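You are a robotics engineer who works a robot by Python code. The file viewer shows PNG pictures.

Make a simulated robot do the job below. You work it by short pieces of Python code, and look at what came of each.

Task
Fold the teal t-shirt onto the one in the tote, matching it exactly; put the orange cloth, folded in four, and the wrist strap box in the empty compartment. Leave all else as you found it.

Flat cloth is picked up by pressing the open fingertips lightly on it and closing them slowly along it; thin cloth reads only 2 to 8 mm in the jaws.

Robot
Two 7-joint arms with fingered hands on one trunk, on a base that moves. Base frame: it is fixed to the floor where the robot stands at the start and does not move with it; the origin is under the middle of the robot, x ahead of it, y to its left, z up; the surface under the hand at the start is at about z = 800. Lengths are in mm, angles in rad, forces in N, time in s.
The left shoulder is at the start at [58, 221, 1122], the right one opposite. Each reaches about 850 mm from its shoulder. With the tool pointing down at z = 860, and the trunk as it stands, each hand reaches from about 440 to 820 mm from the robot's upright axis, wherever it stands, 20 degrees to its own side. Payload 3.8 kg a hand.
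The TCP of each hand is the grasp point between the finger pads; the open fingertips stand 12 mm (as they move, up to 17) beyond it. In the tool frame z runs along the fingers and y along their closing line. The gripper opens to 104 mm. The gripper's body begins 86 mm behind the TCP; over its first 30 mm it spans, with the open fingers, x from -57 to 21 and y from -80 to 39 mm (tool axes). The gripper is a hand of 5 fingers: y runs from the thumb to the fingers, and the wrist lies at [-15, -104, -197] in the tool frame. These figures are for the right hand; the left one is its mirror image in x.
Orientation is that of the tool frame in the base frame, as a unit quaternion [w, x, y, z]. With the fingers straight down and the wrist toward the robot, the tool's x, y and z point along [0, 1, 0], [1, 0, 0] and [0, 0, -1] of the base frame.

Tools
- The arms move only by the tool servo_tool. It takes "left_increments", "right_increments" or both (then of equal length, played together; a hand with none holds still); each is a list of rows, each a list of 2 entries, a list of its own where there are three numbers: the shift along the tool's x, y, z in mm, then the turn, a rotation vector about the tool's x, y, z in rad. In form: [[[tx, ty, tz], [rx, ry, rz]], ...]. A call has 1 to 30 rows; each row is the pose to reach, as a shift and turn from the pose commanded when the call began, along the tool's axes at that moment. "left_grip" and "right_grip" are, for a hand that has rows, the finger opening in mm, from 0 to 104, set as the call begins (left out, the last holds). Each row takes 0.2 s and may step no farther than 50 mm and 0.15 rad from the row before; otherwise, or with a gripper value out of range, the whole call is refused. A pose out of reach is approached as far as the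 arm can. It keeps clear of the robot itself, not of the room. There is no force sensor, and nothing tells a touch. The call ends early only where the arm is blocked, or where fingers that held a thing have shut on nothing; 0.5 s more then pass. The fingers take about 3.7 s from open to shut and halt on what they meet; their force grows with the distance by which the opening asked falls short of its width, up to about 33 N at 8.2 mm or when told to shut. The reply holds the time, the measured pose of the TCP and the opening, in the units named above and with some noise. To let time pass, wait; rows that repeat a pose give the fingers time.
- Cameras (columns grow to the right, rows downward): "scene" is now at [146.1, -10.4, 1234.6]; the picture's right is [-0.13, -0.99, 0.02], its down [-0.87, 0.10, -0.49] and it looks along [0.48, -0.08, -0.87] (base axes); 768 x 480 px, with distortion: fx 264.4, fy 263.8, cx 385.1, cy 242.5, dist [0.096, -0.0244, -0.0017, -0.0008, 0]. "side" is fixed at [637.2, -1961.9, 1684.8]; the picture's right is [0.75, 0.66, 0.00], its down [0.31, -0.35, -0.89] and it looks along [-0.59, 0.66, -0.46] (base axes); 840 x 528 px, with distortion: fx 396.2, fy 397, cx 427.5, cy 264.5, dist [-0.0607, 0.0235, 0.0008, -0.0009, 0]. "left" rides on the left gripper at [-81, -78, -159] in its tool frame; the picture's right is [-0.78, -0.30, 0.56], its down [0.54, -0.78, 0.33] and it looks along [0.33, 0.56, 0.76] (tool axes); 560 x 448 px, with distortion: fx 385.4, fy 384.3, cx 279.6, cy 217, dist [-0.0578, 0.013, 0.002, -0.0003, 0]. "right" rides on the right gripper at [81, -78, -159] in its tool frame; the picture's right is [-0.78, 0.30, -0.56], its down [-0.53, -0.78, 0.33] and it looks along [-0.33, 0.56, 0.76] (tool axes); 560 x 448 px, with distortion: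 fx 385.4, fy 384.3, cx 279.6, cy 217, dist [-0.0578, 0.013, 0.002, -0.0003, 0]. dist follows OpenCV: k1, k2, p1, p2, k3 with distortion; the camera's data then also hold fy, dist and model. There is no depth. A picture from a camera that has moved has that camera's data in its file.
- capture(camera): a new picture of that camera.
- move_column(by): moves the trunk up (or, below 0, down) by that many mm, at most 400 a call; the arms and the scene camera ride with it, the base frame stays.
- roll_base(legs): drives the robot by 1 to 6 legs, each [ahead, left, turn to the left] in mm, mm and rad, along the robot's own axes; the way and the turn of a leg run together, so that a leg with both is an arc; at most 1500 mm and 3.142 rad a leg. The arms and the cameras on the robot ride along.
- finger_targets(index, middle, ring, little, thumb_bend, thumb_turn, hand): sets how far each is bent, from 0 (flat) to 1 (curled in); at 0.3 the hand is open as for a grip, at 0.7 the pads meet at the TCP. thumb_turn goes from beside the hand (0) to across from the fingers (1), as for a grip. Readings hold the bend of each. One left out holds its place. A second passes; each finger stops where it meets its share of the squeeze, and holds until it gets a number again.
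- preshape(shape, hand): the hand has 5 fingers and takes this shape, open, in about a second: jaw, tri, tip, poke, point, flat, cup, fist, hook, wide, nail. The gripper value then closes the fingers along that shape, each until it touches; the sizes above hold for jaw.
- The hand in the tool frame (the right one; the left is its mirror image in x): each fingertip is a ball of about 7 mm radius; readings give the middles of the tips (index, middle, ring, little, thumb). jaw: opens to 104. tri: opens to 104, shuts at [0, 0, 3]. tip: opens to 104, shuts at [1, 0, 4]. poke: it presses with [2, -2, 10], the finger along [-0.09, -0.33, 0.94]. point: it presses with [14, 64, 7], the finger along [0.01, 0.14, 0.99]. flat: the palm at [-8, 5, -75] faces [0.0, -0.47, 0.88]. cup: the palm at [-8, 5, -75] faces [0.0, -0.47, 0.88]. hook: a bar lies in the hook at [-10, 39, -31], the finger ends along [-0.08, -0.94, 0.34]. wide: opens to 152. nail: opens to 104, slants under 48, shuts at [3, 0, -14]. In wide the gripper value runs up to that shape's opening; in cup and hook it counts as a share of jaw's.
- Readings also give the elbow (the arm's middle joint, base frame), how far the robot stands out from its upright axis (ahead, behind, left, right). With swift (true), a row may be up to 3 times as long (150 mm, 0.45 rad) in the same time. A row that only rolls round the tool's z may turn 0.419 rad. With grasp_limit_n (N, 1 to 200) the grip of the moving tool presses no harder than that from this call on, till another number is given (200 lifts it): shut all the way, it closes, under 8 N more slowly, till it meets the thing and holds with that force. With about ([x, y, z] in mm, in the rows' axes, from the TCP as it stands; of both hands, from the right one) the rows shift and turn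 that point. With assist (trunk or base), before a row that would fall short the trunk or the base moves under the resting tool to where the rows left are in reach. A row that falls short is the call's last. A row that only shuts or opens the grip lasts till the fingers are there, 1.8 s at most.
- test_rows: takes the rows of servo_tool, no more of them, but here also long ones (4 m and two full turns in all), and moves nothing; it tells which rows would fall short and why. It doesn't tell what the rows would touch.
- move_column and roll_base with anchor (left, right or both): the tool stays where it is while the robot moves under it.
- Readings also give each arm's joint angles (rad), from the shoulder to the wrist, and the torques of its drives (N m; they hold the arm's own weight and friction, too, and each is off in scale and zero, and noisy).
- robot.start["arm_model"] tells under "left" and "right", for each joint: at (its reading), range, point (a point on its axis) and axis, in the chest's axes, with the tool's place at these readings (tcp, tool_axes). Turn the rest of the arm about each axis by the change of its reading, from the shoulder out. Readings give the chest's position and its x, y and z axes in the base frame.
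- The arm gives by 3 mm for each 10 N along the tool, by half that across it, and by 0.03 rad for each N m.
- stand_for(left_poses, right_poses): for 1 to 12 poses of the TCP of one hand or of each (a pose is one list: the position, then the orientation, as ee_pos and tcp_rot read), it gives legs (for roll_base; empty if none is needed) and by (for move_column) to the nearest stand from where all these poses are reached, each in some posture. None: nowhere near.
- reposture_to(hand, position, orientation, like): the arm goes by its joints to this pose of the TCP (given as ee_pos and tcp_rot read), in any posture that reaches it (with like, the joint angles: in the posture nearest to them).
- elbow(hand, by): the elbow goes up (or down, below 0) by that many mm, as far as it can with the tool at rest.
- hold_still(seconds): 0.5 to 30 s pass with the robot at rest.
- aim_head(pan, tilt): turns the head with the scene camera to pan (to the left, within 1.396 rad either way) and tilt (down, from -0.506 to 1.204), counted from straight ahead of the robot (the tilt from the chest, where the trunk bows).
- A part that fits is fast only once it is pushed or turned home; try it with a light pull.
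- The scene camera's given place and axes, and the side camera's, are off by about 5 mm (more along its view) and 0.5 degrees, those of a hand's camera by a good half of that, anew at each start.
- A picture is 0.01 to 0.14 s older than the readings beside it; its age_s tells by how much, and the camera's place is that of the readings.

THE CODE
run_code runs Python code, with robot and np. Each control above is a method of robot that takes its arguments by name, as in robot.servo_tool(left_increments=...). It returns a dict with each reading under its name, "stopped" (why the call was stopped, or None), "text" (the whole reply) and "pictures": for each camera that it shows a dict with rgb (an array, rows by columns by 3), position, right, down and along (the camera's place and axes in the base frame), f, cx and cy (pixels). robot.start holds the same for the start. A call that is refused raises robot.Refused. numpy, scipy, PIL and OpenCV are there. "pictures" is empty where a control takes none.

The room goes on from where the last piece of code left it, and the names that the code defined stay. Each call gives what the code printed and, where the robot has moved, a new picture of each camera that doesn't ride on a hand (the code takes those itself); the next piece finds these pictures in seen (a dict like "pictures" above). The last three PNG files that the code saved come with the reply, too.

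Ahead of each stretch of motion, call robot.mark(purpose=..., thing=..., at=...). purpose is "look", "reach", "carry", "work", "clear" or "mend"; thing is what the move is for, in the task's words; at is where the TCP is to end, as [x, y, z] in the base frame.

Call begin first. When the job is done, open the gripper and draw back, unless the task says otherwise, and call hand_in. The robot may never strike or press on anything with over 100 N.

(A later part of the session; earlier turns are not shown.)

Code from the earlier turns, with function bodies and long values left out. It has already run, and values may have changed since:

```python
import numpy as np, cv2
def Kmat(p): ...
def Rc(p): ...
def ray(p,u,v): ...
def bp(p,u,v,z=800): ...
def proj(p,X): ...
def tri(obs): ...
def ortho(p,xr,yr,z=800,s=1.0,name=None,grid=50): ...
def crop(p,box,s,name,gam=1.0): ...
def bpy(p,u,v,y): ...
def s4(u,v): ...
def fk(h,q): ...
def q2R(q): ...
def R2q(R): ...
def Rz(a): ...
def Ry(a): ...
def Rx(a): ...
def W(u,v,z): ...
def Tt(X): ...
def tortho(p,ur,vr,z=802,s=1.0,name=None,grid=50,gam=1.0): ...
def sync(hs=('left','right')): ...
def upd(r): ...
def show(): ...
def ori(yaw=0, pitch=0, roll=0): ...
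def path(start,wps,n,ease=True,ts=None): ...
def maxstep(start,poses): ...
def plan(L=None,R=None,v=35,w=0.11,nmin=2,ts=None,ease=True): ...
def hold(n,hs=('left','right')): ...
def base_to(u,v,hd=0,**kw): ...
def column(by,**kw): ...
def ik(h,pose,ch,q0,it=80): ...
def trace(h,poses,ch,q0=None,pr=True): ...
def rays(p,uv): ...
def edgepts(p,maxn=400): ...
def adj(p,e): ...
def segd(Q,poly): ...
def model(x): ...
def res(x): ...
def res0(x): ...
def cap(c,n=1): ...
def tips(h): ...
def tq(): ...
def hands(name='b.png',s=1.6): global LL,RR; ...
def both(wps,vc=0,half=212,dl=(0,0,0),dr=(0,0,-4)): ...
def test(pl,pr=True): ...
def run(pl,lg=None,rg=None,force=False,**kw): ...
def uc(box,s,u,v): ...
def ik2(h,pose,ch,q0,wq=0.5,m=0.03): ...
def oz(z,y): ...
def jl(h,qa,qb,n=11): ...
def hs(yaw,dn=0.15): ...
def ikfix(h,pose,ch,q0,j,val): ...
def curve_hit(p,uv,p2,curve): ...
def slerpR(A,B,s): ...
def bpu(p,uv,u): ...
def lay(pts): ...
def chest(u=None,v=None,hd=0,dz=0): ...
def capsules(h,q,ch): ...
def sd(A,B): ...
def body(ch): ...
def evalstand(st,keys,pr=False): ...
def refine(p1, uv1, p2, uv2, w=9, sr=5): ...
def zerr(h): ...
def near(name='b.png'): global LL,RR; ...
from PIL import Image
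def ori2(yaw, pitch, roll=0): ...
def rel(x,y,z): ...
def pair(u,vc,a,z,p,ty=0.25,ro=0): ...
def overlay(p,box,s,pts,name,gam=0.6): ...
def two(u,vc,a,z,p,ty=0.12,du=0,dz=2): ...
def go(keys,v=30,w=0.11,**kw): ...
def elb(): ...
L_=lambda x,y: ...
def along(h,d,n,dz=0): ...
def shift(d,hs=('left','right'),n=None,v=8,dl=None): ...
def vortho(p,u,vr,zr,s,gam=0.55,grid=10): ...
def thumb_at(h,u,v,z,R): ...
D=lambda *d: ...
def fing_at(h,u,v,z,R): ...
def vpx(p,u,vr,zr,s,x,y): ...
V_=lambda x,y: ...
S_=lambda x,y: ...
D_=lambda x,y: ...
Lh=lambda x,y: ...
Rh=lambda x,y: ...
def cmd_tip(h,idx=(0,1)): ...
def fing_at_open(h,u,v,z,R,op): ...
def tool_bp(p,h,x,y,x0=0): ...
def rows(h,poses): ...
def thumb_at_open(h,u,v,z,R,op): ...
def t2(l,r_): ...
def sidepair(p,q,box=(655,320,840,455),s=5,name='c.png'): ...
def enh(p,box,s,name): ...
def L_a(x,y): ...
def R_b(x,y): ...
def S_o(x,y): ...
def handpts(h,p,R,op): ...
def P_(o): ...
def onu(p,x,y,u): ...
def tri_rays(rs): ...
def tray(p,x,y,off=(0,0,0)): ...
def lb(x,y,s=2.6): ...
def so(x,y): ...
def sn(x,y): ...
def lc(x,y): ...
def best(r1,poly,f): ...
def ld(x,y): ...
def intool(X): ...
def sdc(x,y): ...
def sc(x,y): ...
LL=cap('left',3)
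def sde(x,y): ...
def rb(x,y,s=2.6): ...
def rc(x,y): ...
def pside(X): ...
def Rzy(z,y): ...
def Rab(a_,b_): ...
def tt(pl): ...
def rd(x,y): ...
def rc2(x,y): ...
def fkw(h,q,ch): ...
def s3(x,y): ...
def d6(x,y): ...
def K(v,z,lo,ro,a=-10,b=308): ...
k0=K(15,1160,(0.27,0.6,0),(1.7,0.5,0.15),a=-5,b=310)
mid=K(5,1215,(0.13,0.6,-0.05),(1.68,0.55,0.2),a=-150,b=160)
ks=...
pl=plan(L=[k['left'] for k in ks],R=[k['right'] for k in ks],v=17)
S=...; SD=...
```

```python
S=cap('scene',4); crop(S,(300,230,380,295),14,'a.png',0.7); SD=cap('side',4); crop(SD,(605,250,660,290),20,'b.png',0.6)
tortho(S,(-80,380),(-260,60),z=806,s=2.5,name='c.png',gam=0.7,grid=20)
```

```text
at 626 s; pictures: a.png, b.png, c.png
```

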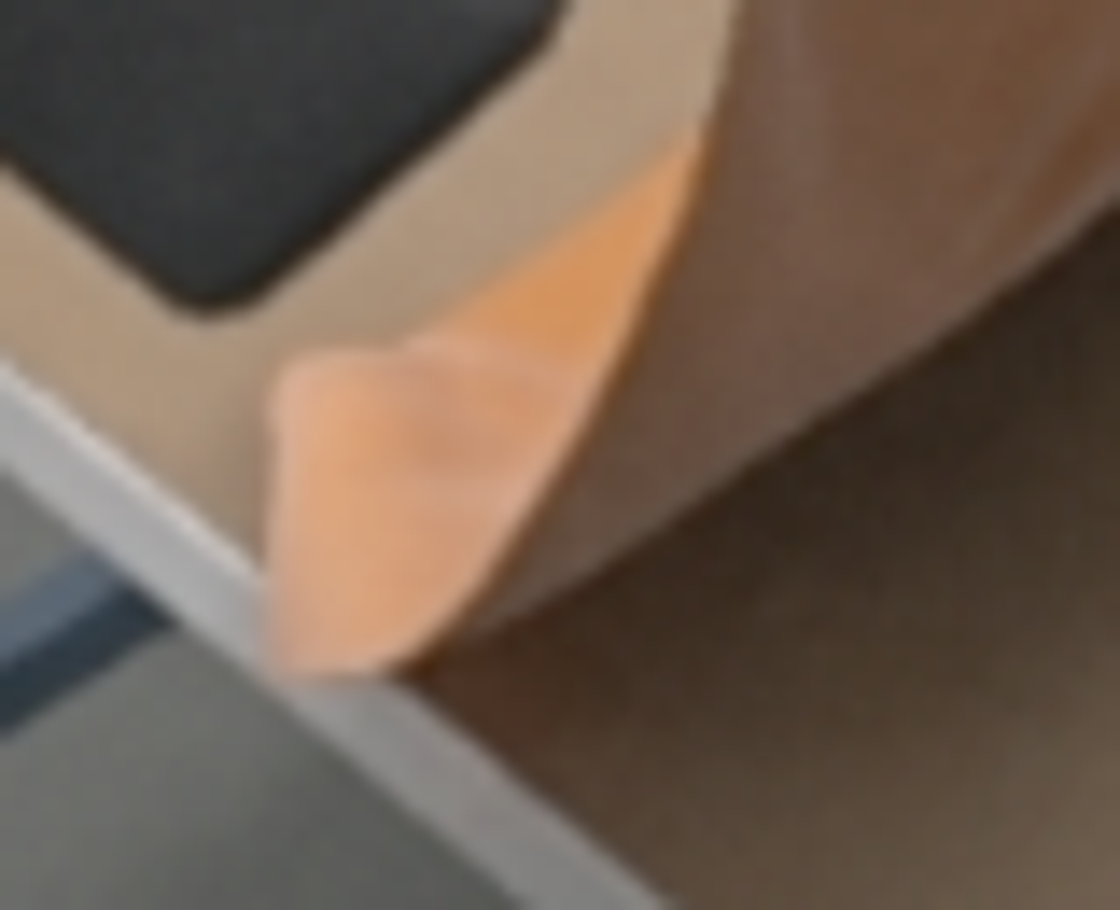

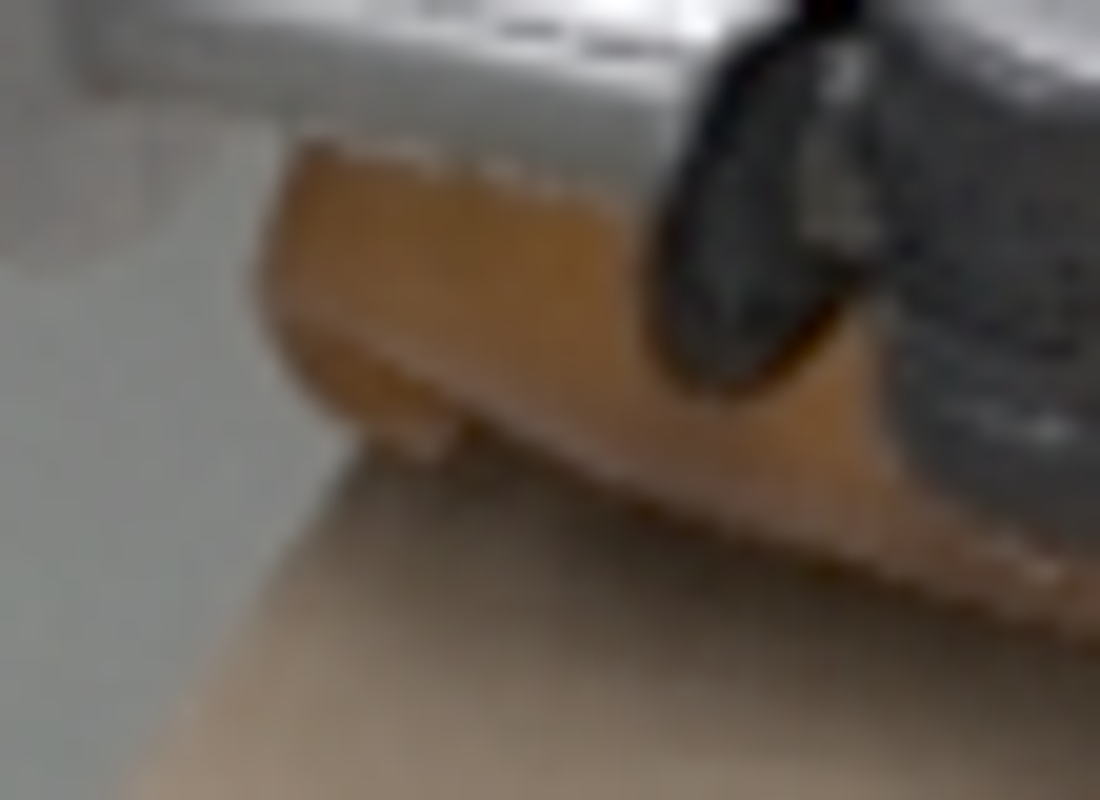

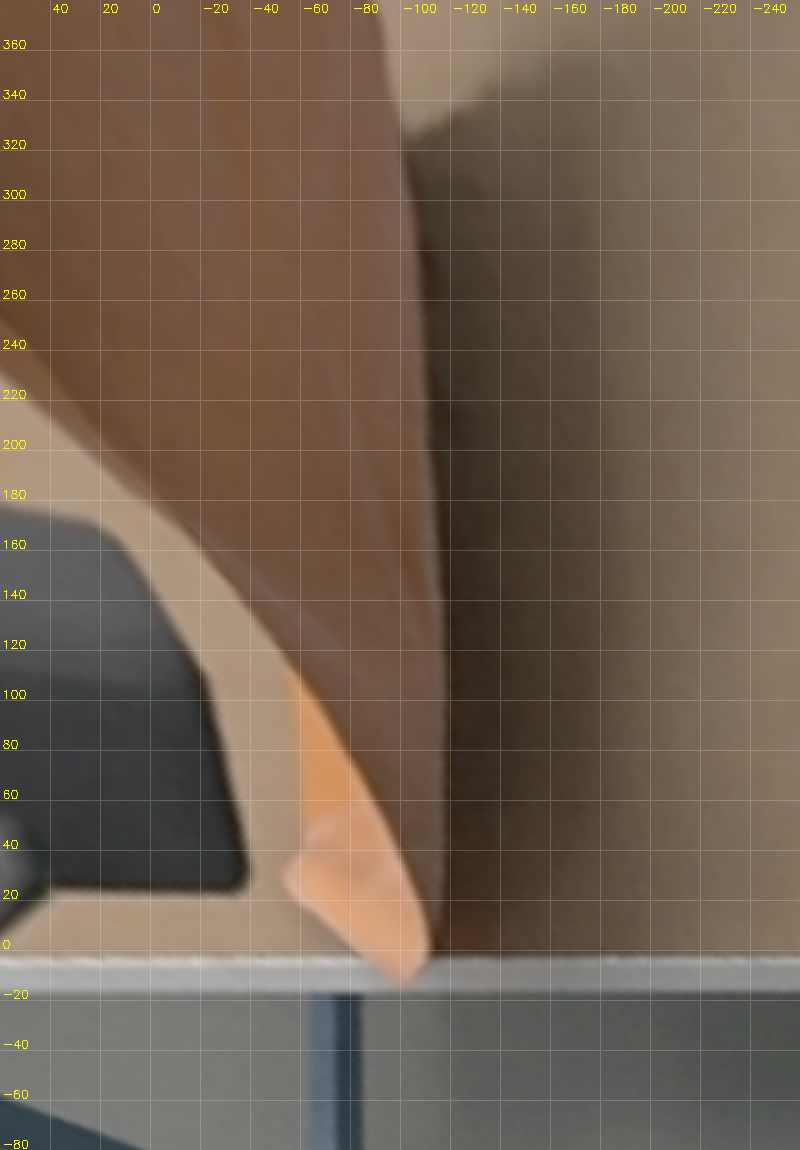

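```python
print(Tt(bp(SD,626.3,272.6,806)), Tt(bp(SD,622.5,272.3,804)), Tt(bp(SD,611,288,804)))
ks=[K(-170,1062,(0.27,0.7,0),(1.63,0.38,0.1),a=-53,b=265)]
pl=plan(L=[k['left'] for k in ks],R=[k['right'] for k in ks],v=12)
print(len(pl['left']),tt(pl))
```

```text
[  18.98431288 -100.94411851  806.        ] [   3.24995619 -104.95216281  804.        ] [   0.09687917 -286.62097404  804.        ]
5 ok
at 626 s; pictures: scene, side
```

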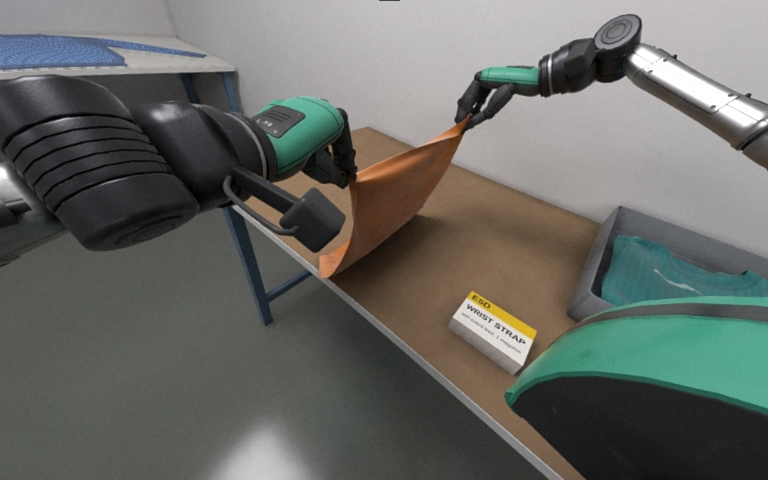

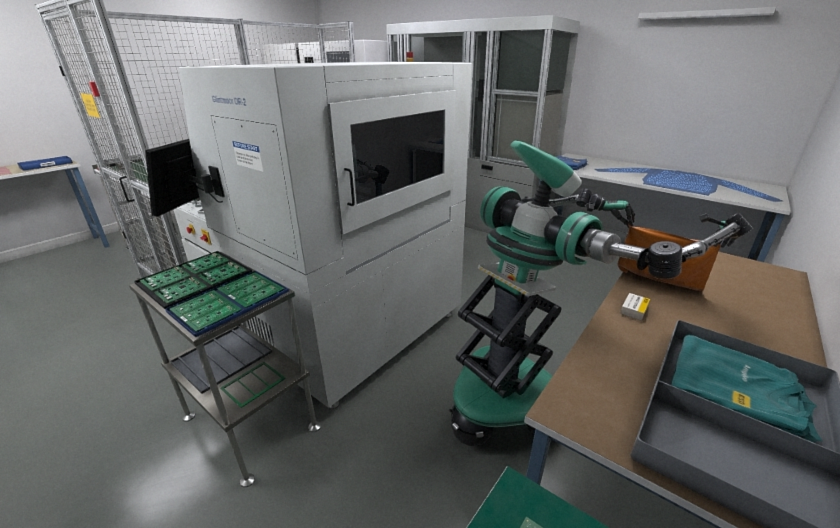

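```python
ks=[K(-140,1088,(0.27,0.7,0),(1.63,0.38,0.1),a=-55,b=263)]
pl=plan(L=[k['left'] for k in ks],R=[k['right'] for k in ks],v=14)
print(len(pl['left']),tt(pl))
robot.mark(purpose='mend',thing='orange cloth',at=ks[0]['right'][0].round().tolist())
run(pl); show()
S=cap('scene',3); crop(S,(270,200,400,310),9,'a.png',0.7); SD=cap('side',3); crop(SD,(595,240,720,300),10,'b.png',0.6)
_=tortho(S,(-120,380),(-260,60),z=806,s=2.2,name='c.png',gam=0.7,grid=20)
```

```text
6 ok
left T [ -55.2 -139.5 1087.1] err [-0.2  0.5 -0.9] rot err 0.006 open 0.0 q [ 1.54  0.44 -1.07  2.11  0.81 -0.88  0.69]
right T [ 261.3 -140.4 1087.8] err [-1.7 -0.4 -0.2] rot err 0.003 open 0.0 q [ 0.94  1.69 -0.38  1.61  2.1  -0.96 -0.35]
base [-322.7 -536.9] 1.304 t 627.4 trunk [-167.0, 289.0]
at 628 s; pictures: scene, side, a.png, b.png, c.png
```

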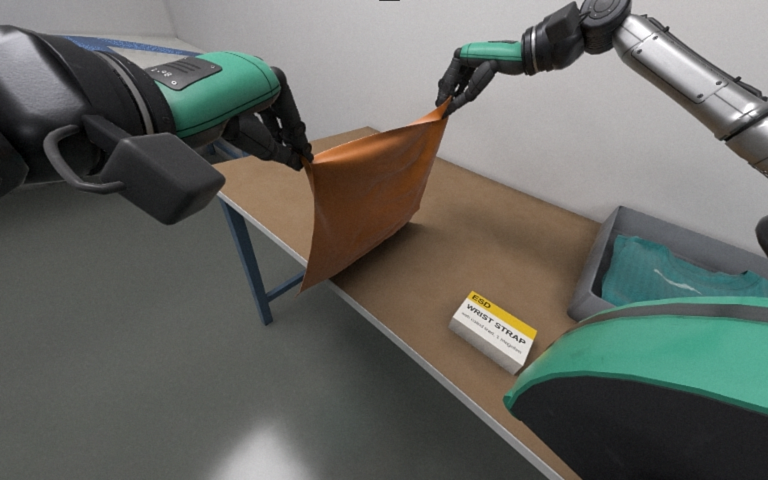

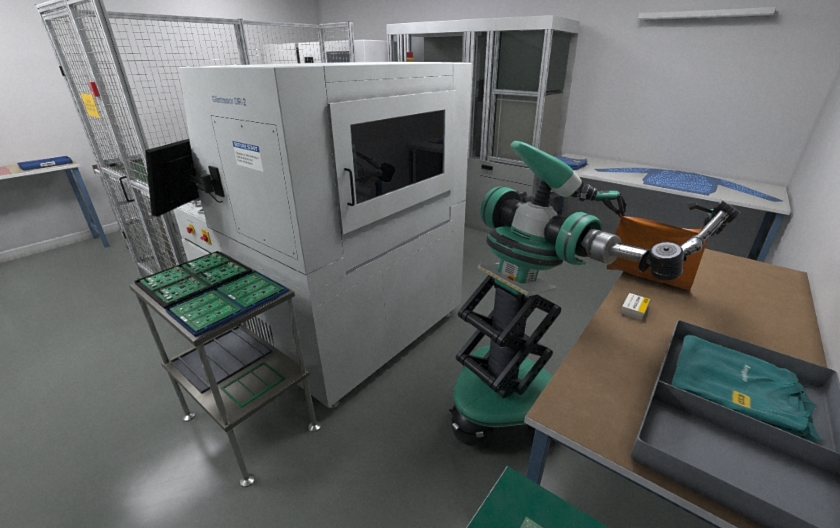

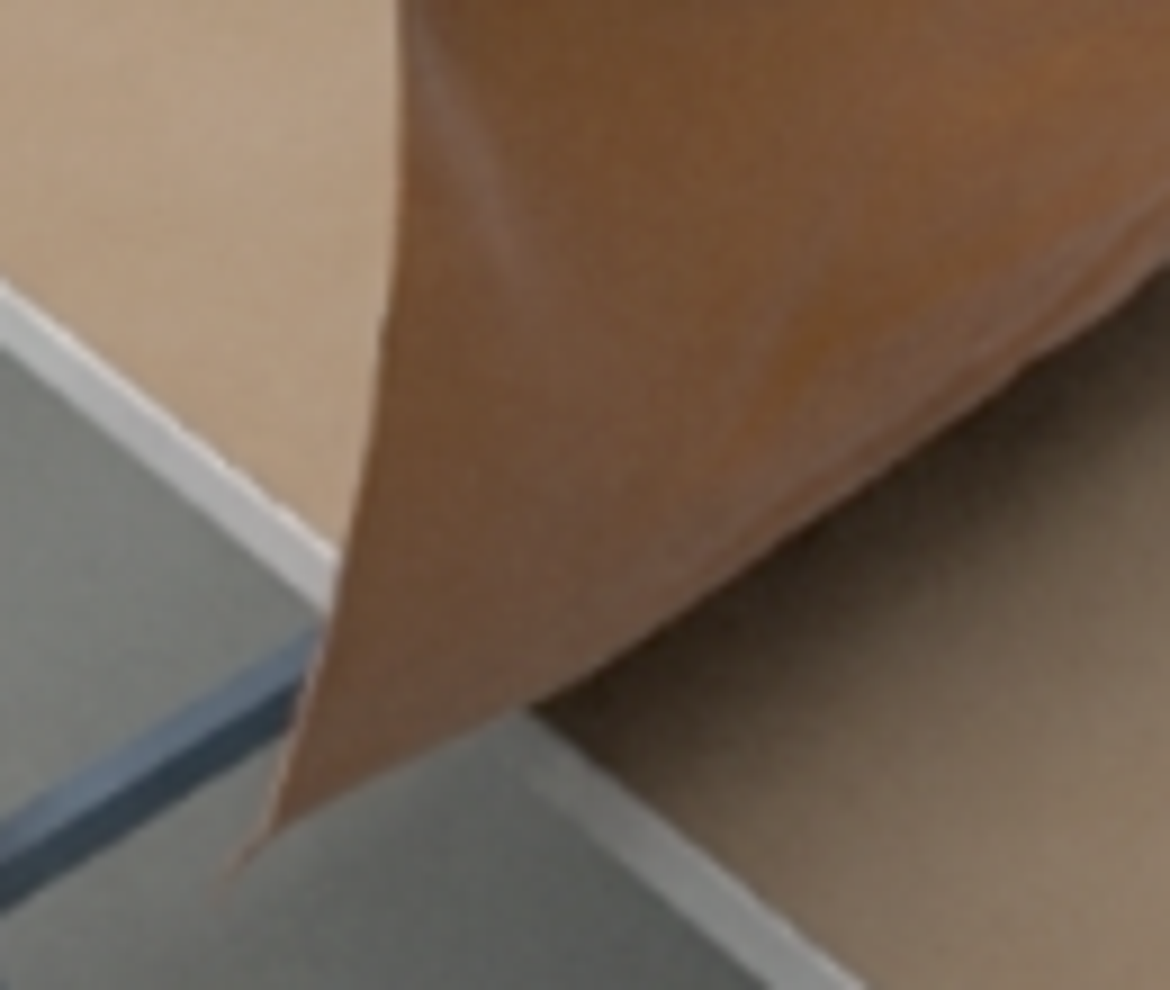

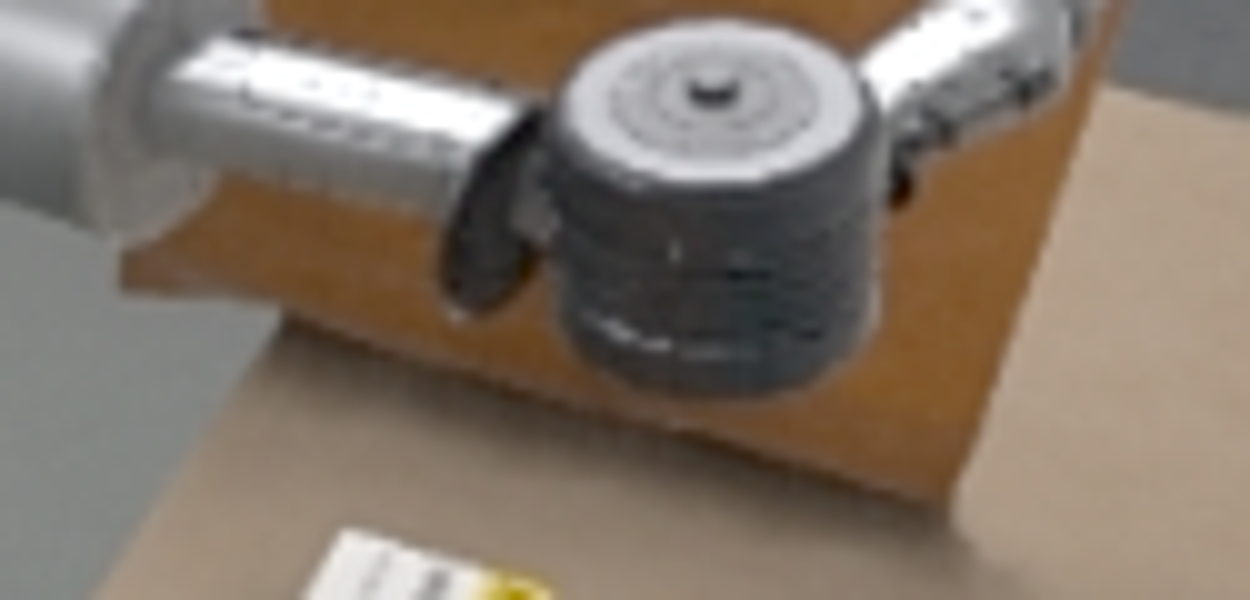

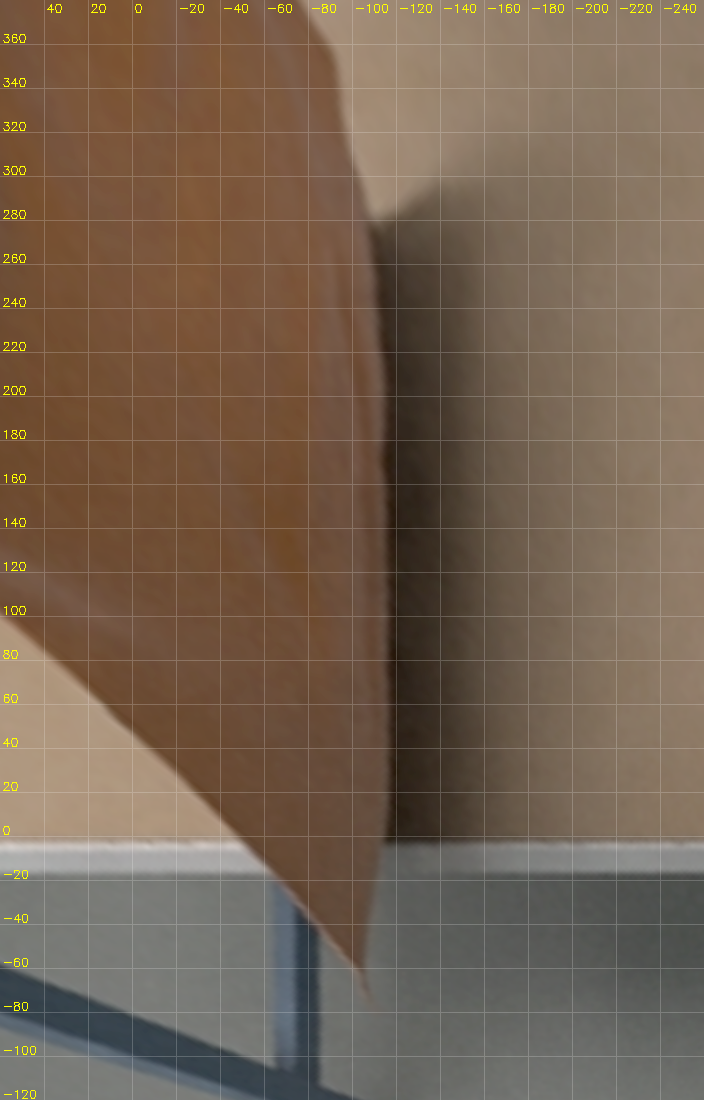

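```python
ks=[K(-155,1076,(0.27,0.7,0),(1.63,0.38,0.1),a=-10,b=308),K(-205,1025,(0.27,0.7,0),(1.62,0.35,0.1),a=-8,b=310)]
pl=plan(L=[k['left'] for k in ks],R=[k['right'] for k in ks],v=15)
print(len(pl['left']),tt(pl))
robot.mark(purpose='work',thing='orange cloth',at=W(310,-90,822).round().tolist())
run(pl); show(); elb()
S=cap('scene',3); crop(S,(260,130,520,340),5,'a.png',0.7); hands('b.png',1.4)
_=tortho(S,(-120,380),(-300,20),z=806,s=2.2,name='c.png',gam=0.7,grid=20)
```

```text
13 ok
left T [  -8.3 -204.2 1024.4] err [-0.3  0.8 -0.6] rot err 0.008 open 0.0 q [ 1.41  0.26 -1.22  2.14  0.44 -0.96  0.87]
right T [ 308.4 -204.9 1024.5] err [-1.6  0.1 -0.5] rot err 0.008 open 0.0 q [ 1.07  1.92 -0.83  1.59  2.5  -0.85 -0.76]
base [-322.7 -536.9] 1.304 t 630.7 trunk [-167.0, 289.0]
elbows [-496. -134.  986.] [ 166. -643. 1150.]
at 631 s; pictures: scene, side, a.png, b.png, c.png
```

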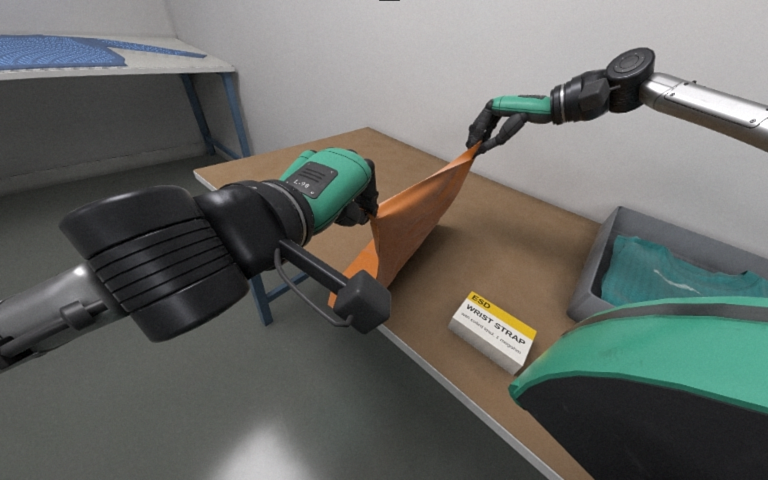

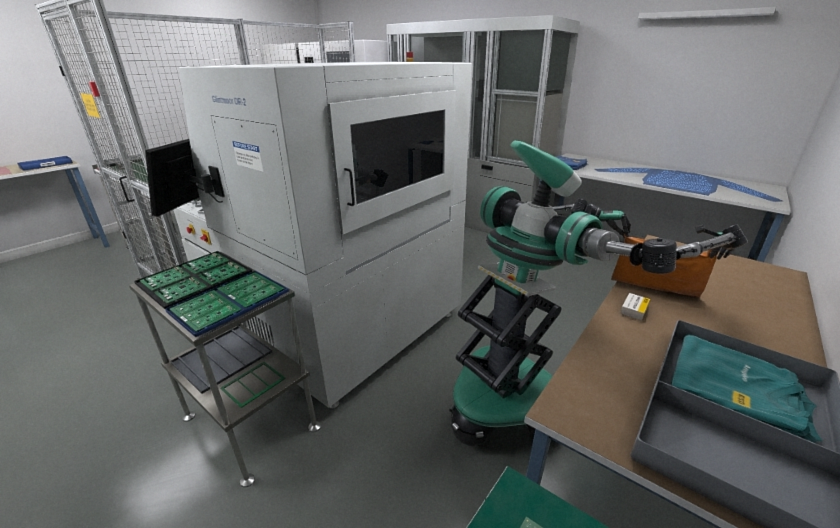

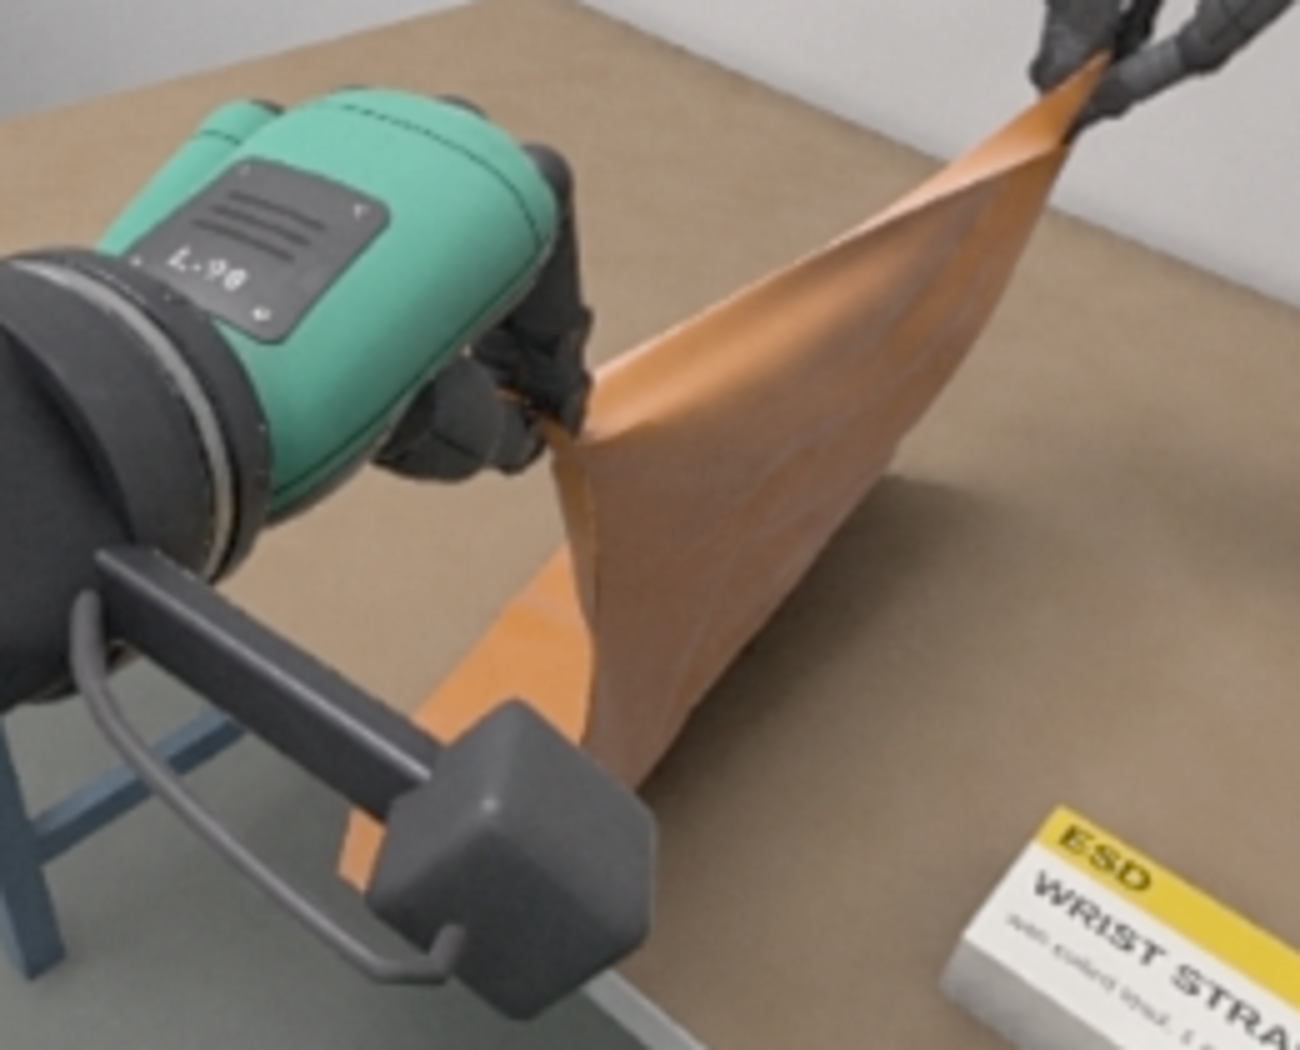

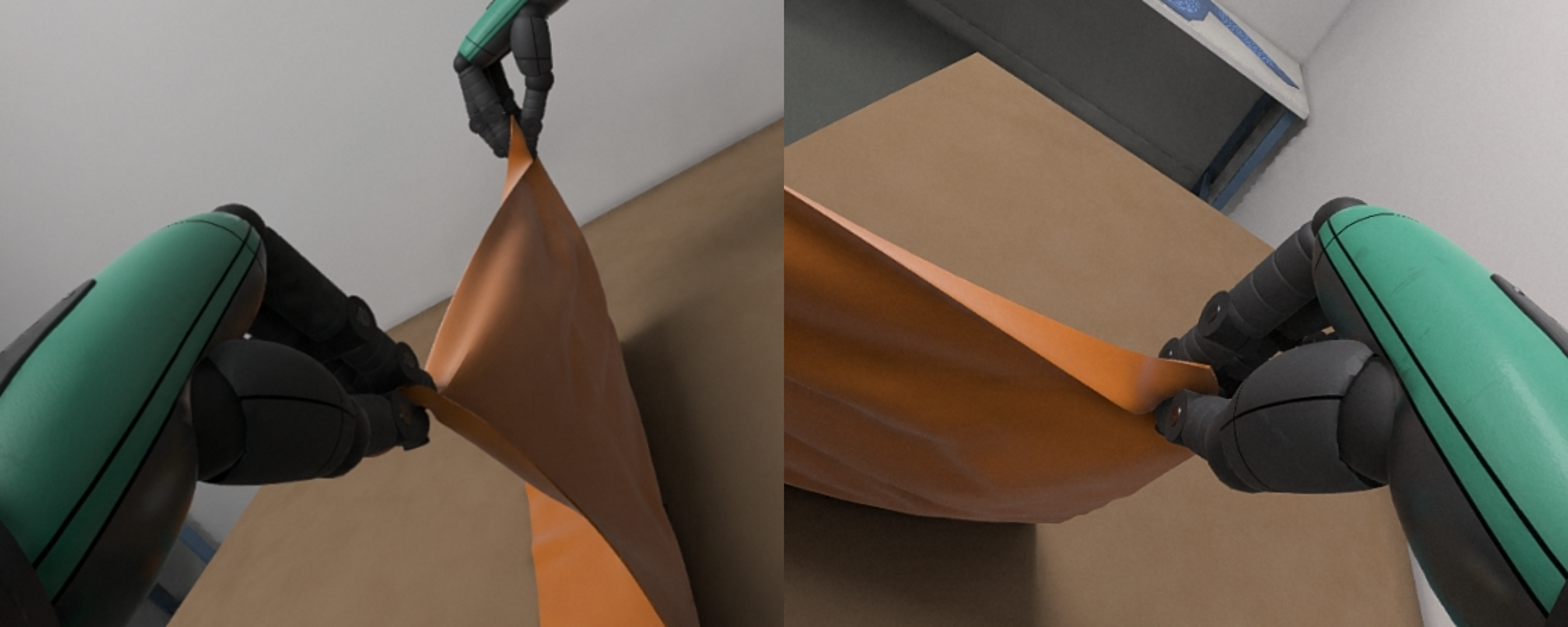

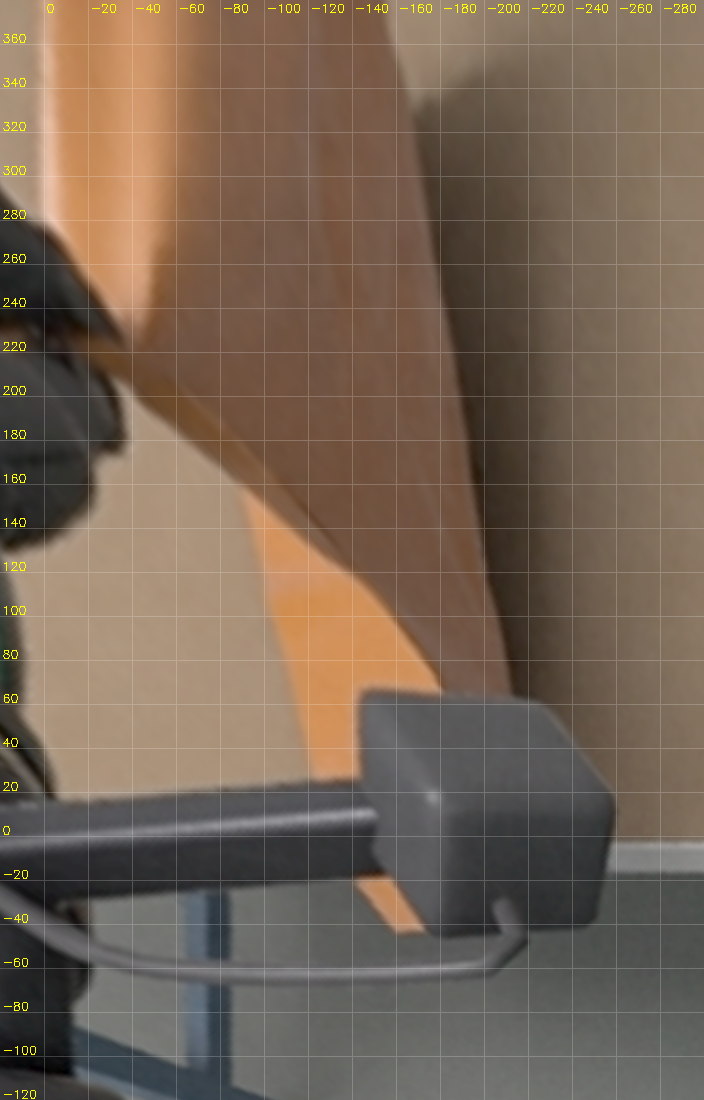

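```python
print([Tt(bp(LL,x/1.4,y/1.4,806)).round() for x,y in((527,487),(533,550),(540,622))])
def K2(vl,vr,zl,zr,lo,ro,a=-8,d=318):
    b=a+np.sqrt(d*d-(vl-vr)**2-(zl-zr)**2); return {'left':(W(a,vl,zl),ori2(*lo)),'right':(W(b,vr,zr),ori2(*ro))}
ks=[K2(-228,-272,1020,1020,(0.17,0.7,0),(1.5,0.33,0.1),a=-8)]
pl=plan(L=[k['left'] for k in ks],R=[k['right'] for k in ks],v=14)
print(len(pl['left']),tt(pl))
run(pl); show(); elb()
S=cap('scene',3); crop(S,(260,130,520,340),5,'a.png',0.7); hands('b.png',1.4)
a=tortho(S,(-120,380),(-320,0),z=806,s=2,gam=0.7,grid=20); b=tortho(LL,(-120,380),(-320,0),z=806,s=2,gam=0.7,grid=20); Image.fromarray(np.hstack([a,b])).save('c.png')
```

```text
[array([170., -86., 806.]), array([ 106., -102.,  806.]), array([  50., -116.,  806.])]
7 ok
left T [  -8.4 -227.9 1019.7] err [-0.4  0.1 -0.3] rot err 0.008 open 0.0 q [ 1.41  0.27 -1.23  2.16  0.5  -0.89  0.81]
right T [ 305.1 -271.4 1019.7] err [-1.8  0.6 -0.3] rot err 0.004 open 0.0 q [ 1.3   2.13 -1.07  1.78  2.48 -0.8  -0.7 ]
base [-322.7 -536.9] 1.304 t 632.7 trunk [-167.0, 289.0]
elbows [-500. -134.  984.] [ 129. -701. 1158.]
at 633 s; pictures: scene, side, a.png, b.png, c.png
```

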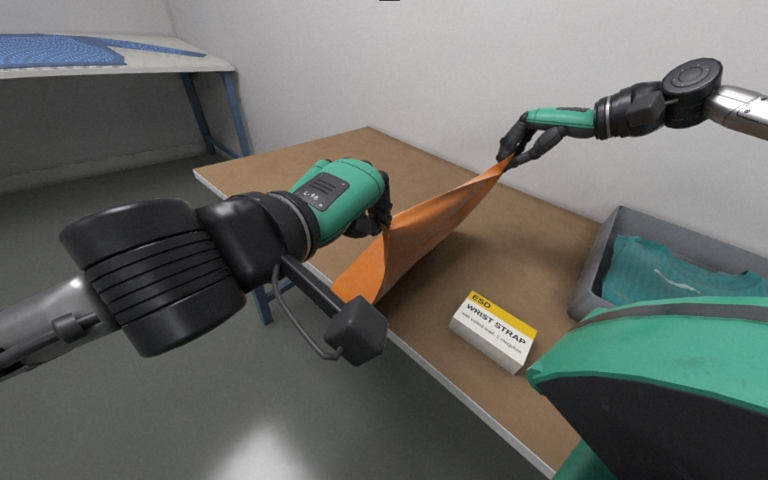

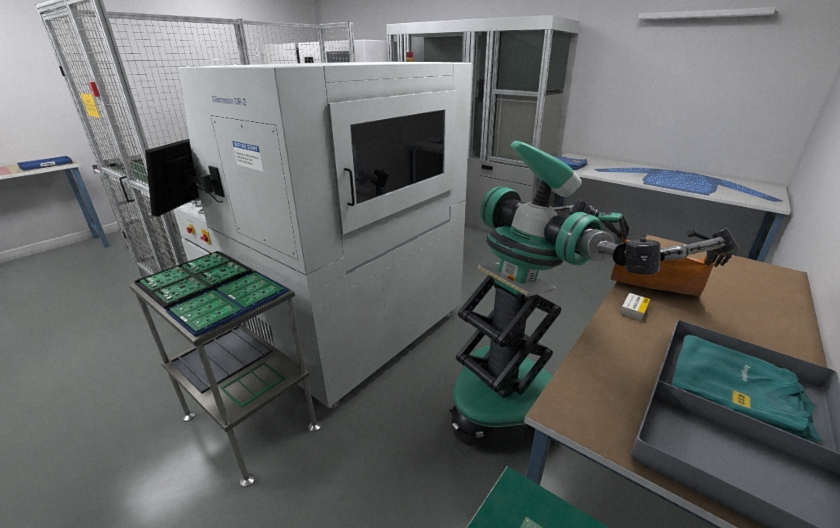

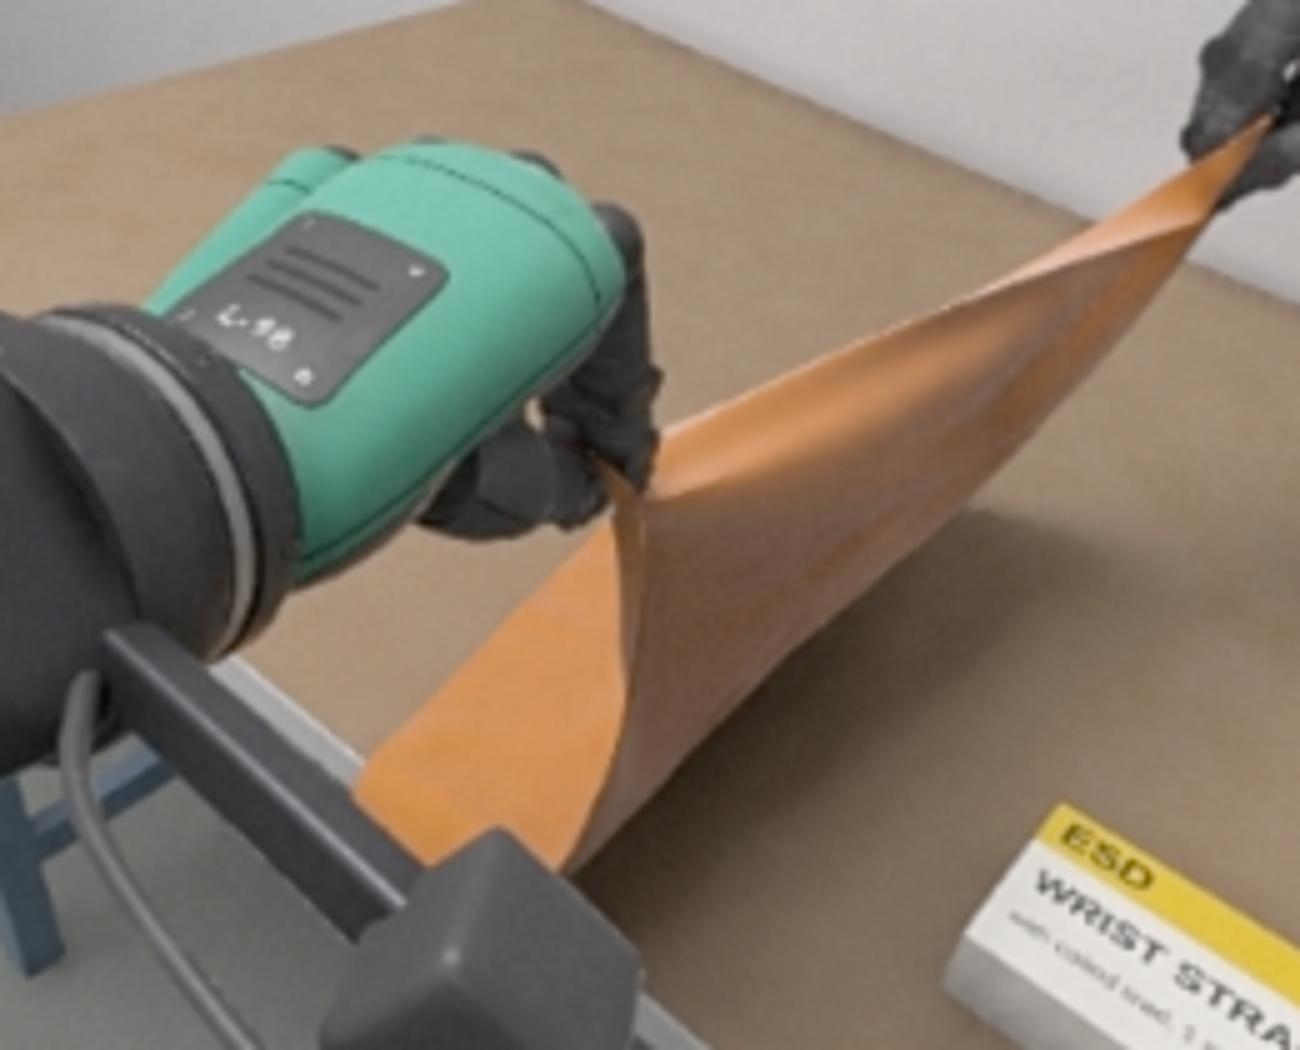

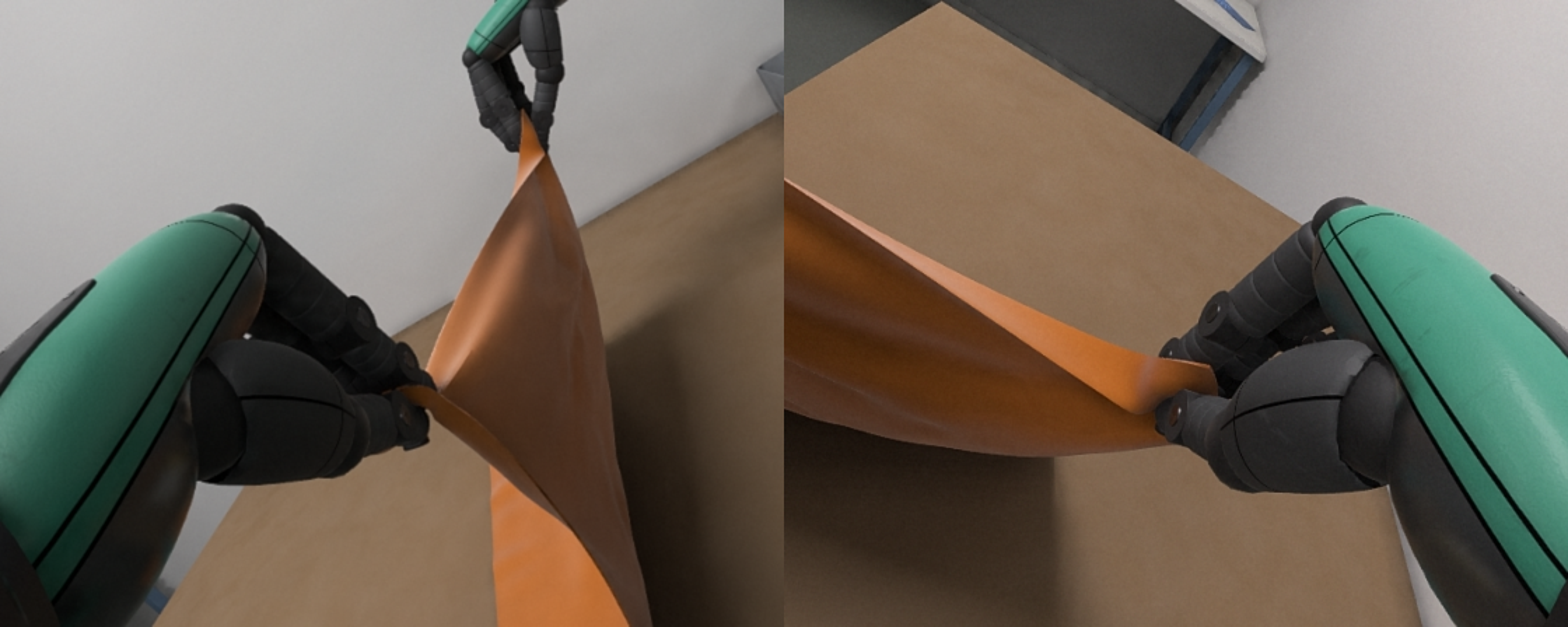

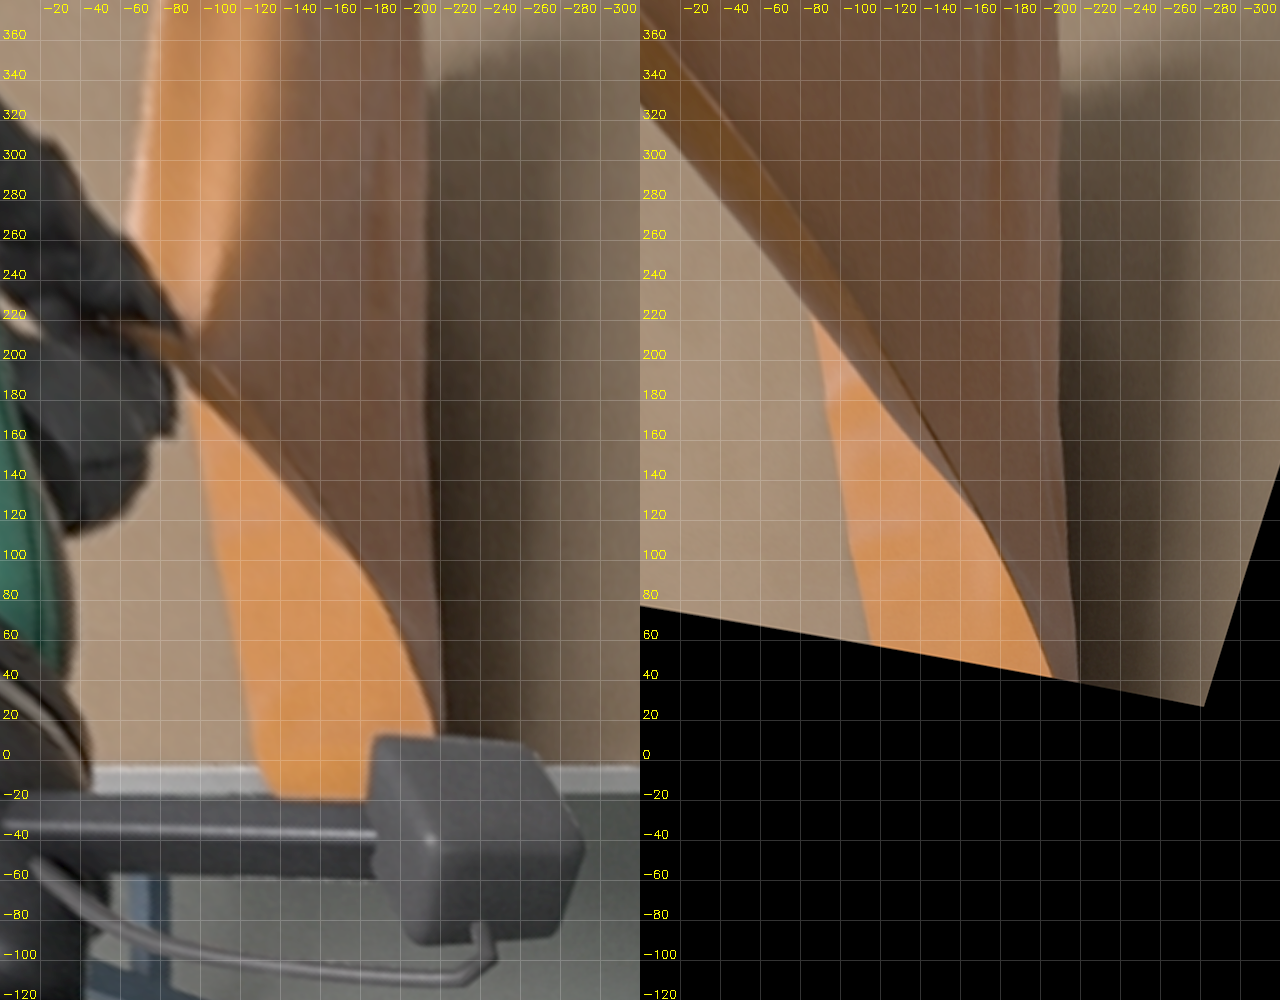

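```python
ks=[K2(-245,-328,1015,1020,(0.08,0.7,0),(1.4,0.3,0.1),a=-8,d=317)]
pl=plan(L=[k['left'] for k in ks],R=[k['right'] for k in ks],v=14)
print(len(pl['left']),tt(pl))
run(pl); show(); elb()
S=cap('scene',3); crop(S,(260,130,560,340),4.5,'a.png',0.7); hands('b.png',1.4)
a=tortho(S,(-120,380),(-340,-20),z=806,s=2,gam=0.7,grid=20); b=tortho(LL,(-120,380),(-340,-20),z=806,s=2,gam=0.7,grid=20); Image.fromarray(np.hstack([a,b])).save('c.png')
```

```text
6 ok
left T [  -8.2 -244.6 1014.3] err [-0.2  0.4 -0.7] rot err 0.005 open 0.0 q [ 1.42  0.29 -1.25  2.16  0.59 -0.8   0.75]
right T [ 296.6 -327.3 1019.3] err [-1.3  0.7 -0.7] rot err 0.009 open 0.0 q [ 1.4   2.31 -1.16  1.91  2.45 -0.81 -0.63]
base [-322.7 -536.9] 1.304 t 634.5 trunk [-167.0, 289.0]
elbows [-504. -134.  986.] [  90. -740. 1160.]
at 635 s; pictures: scene, side, a.png, b.png, c.png
```

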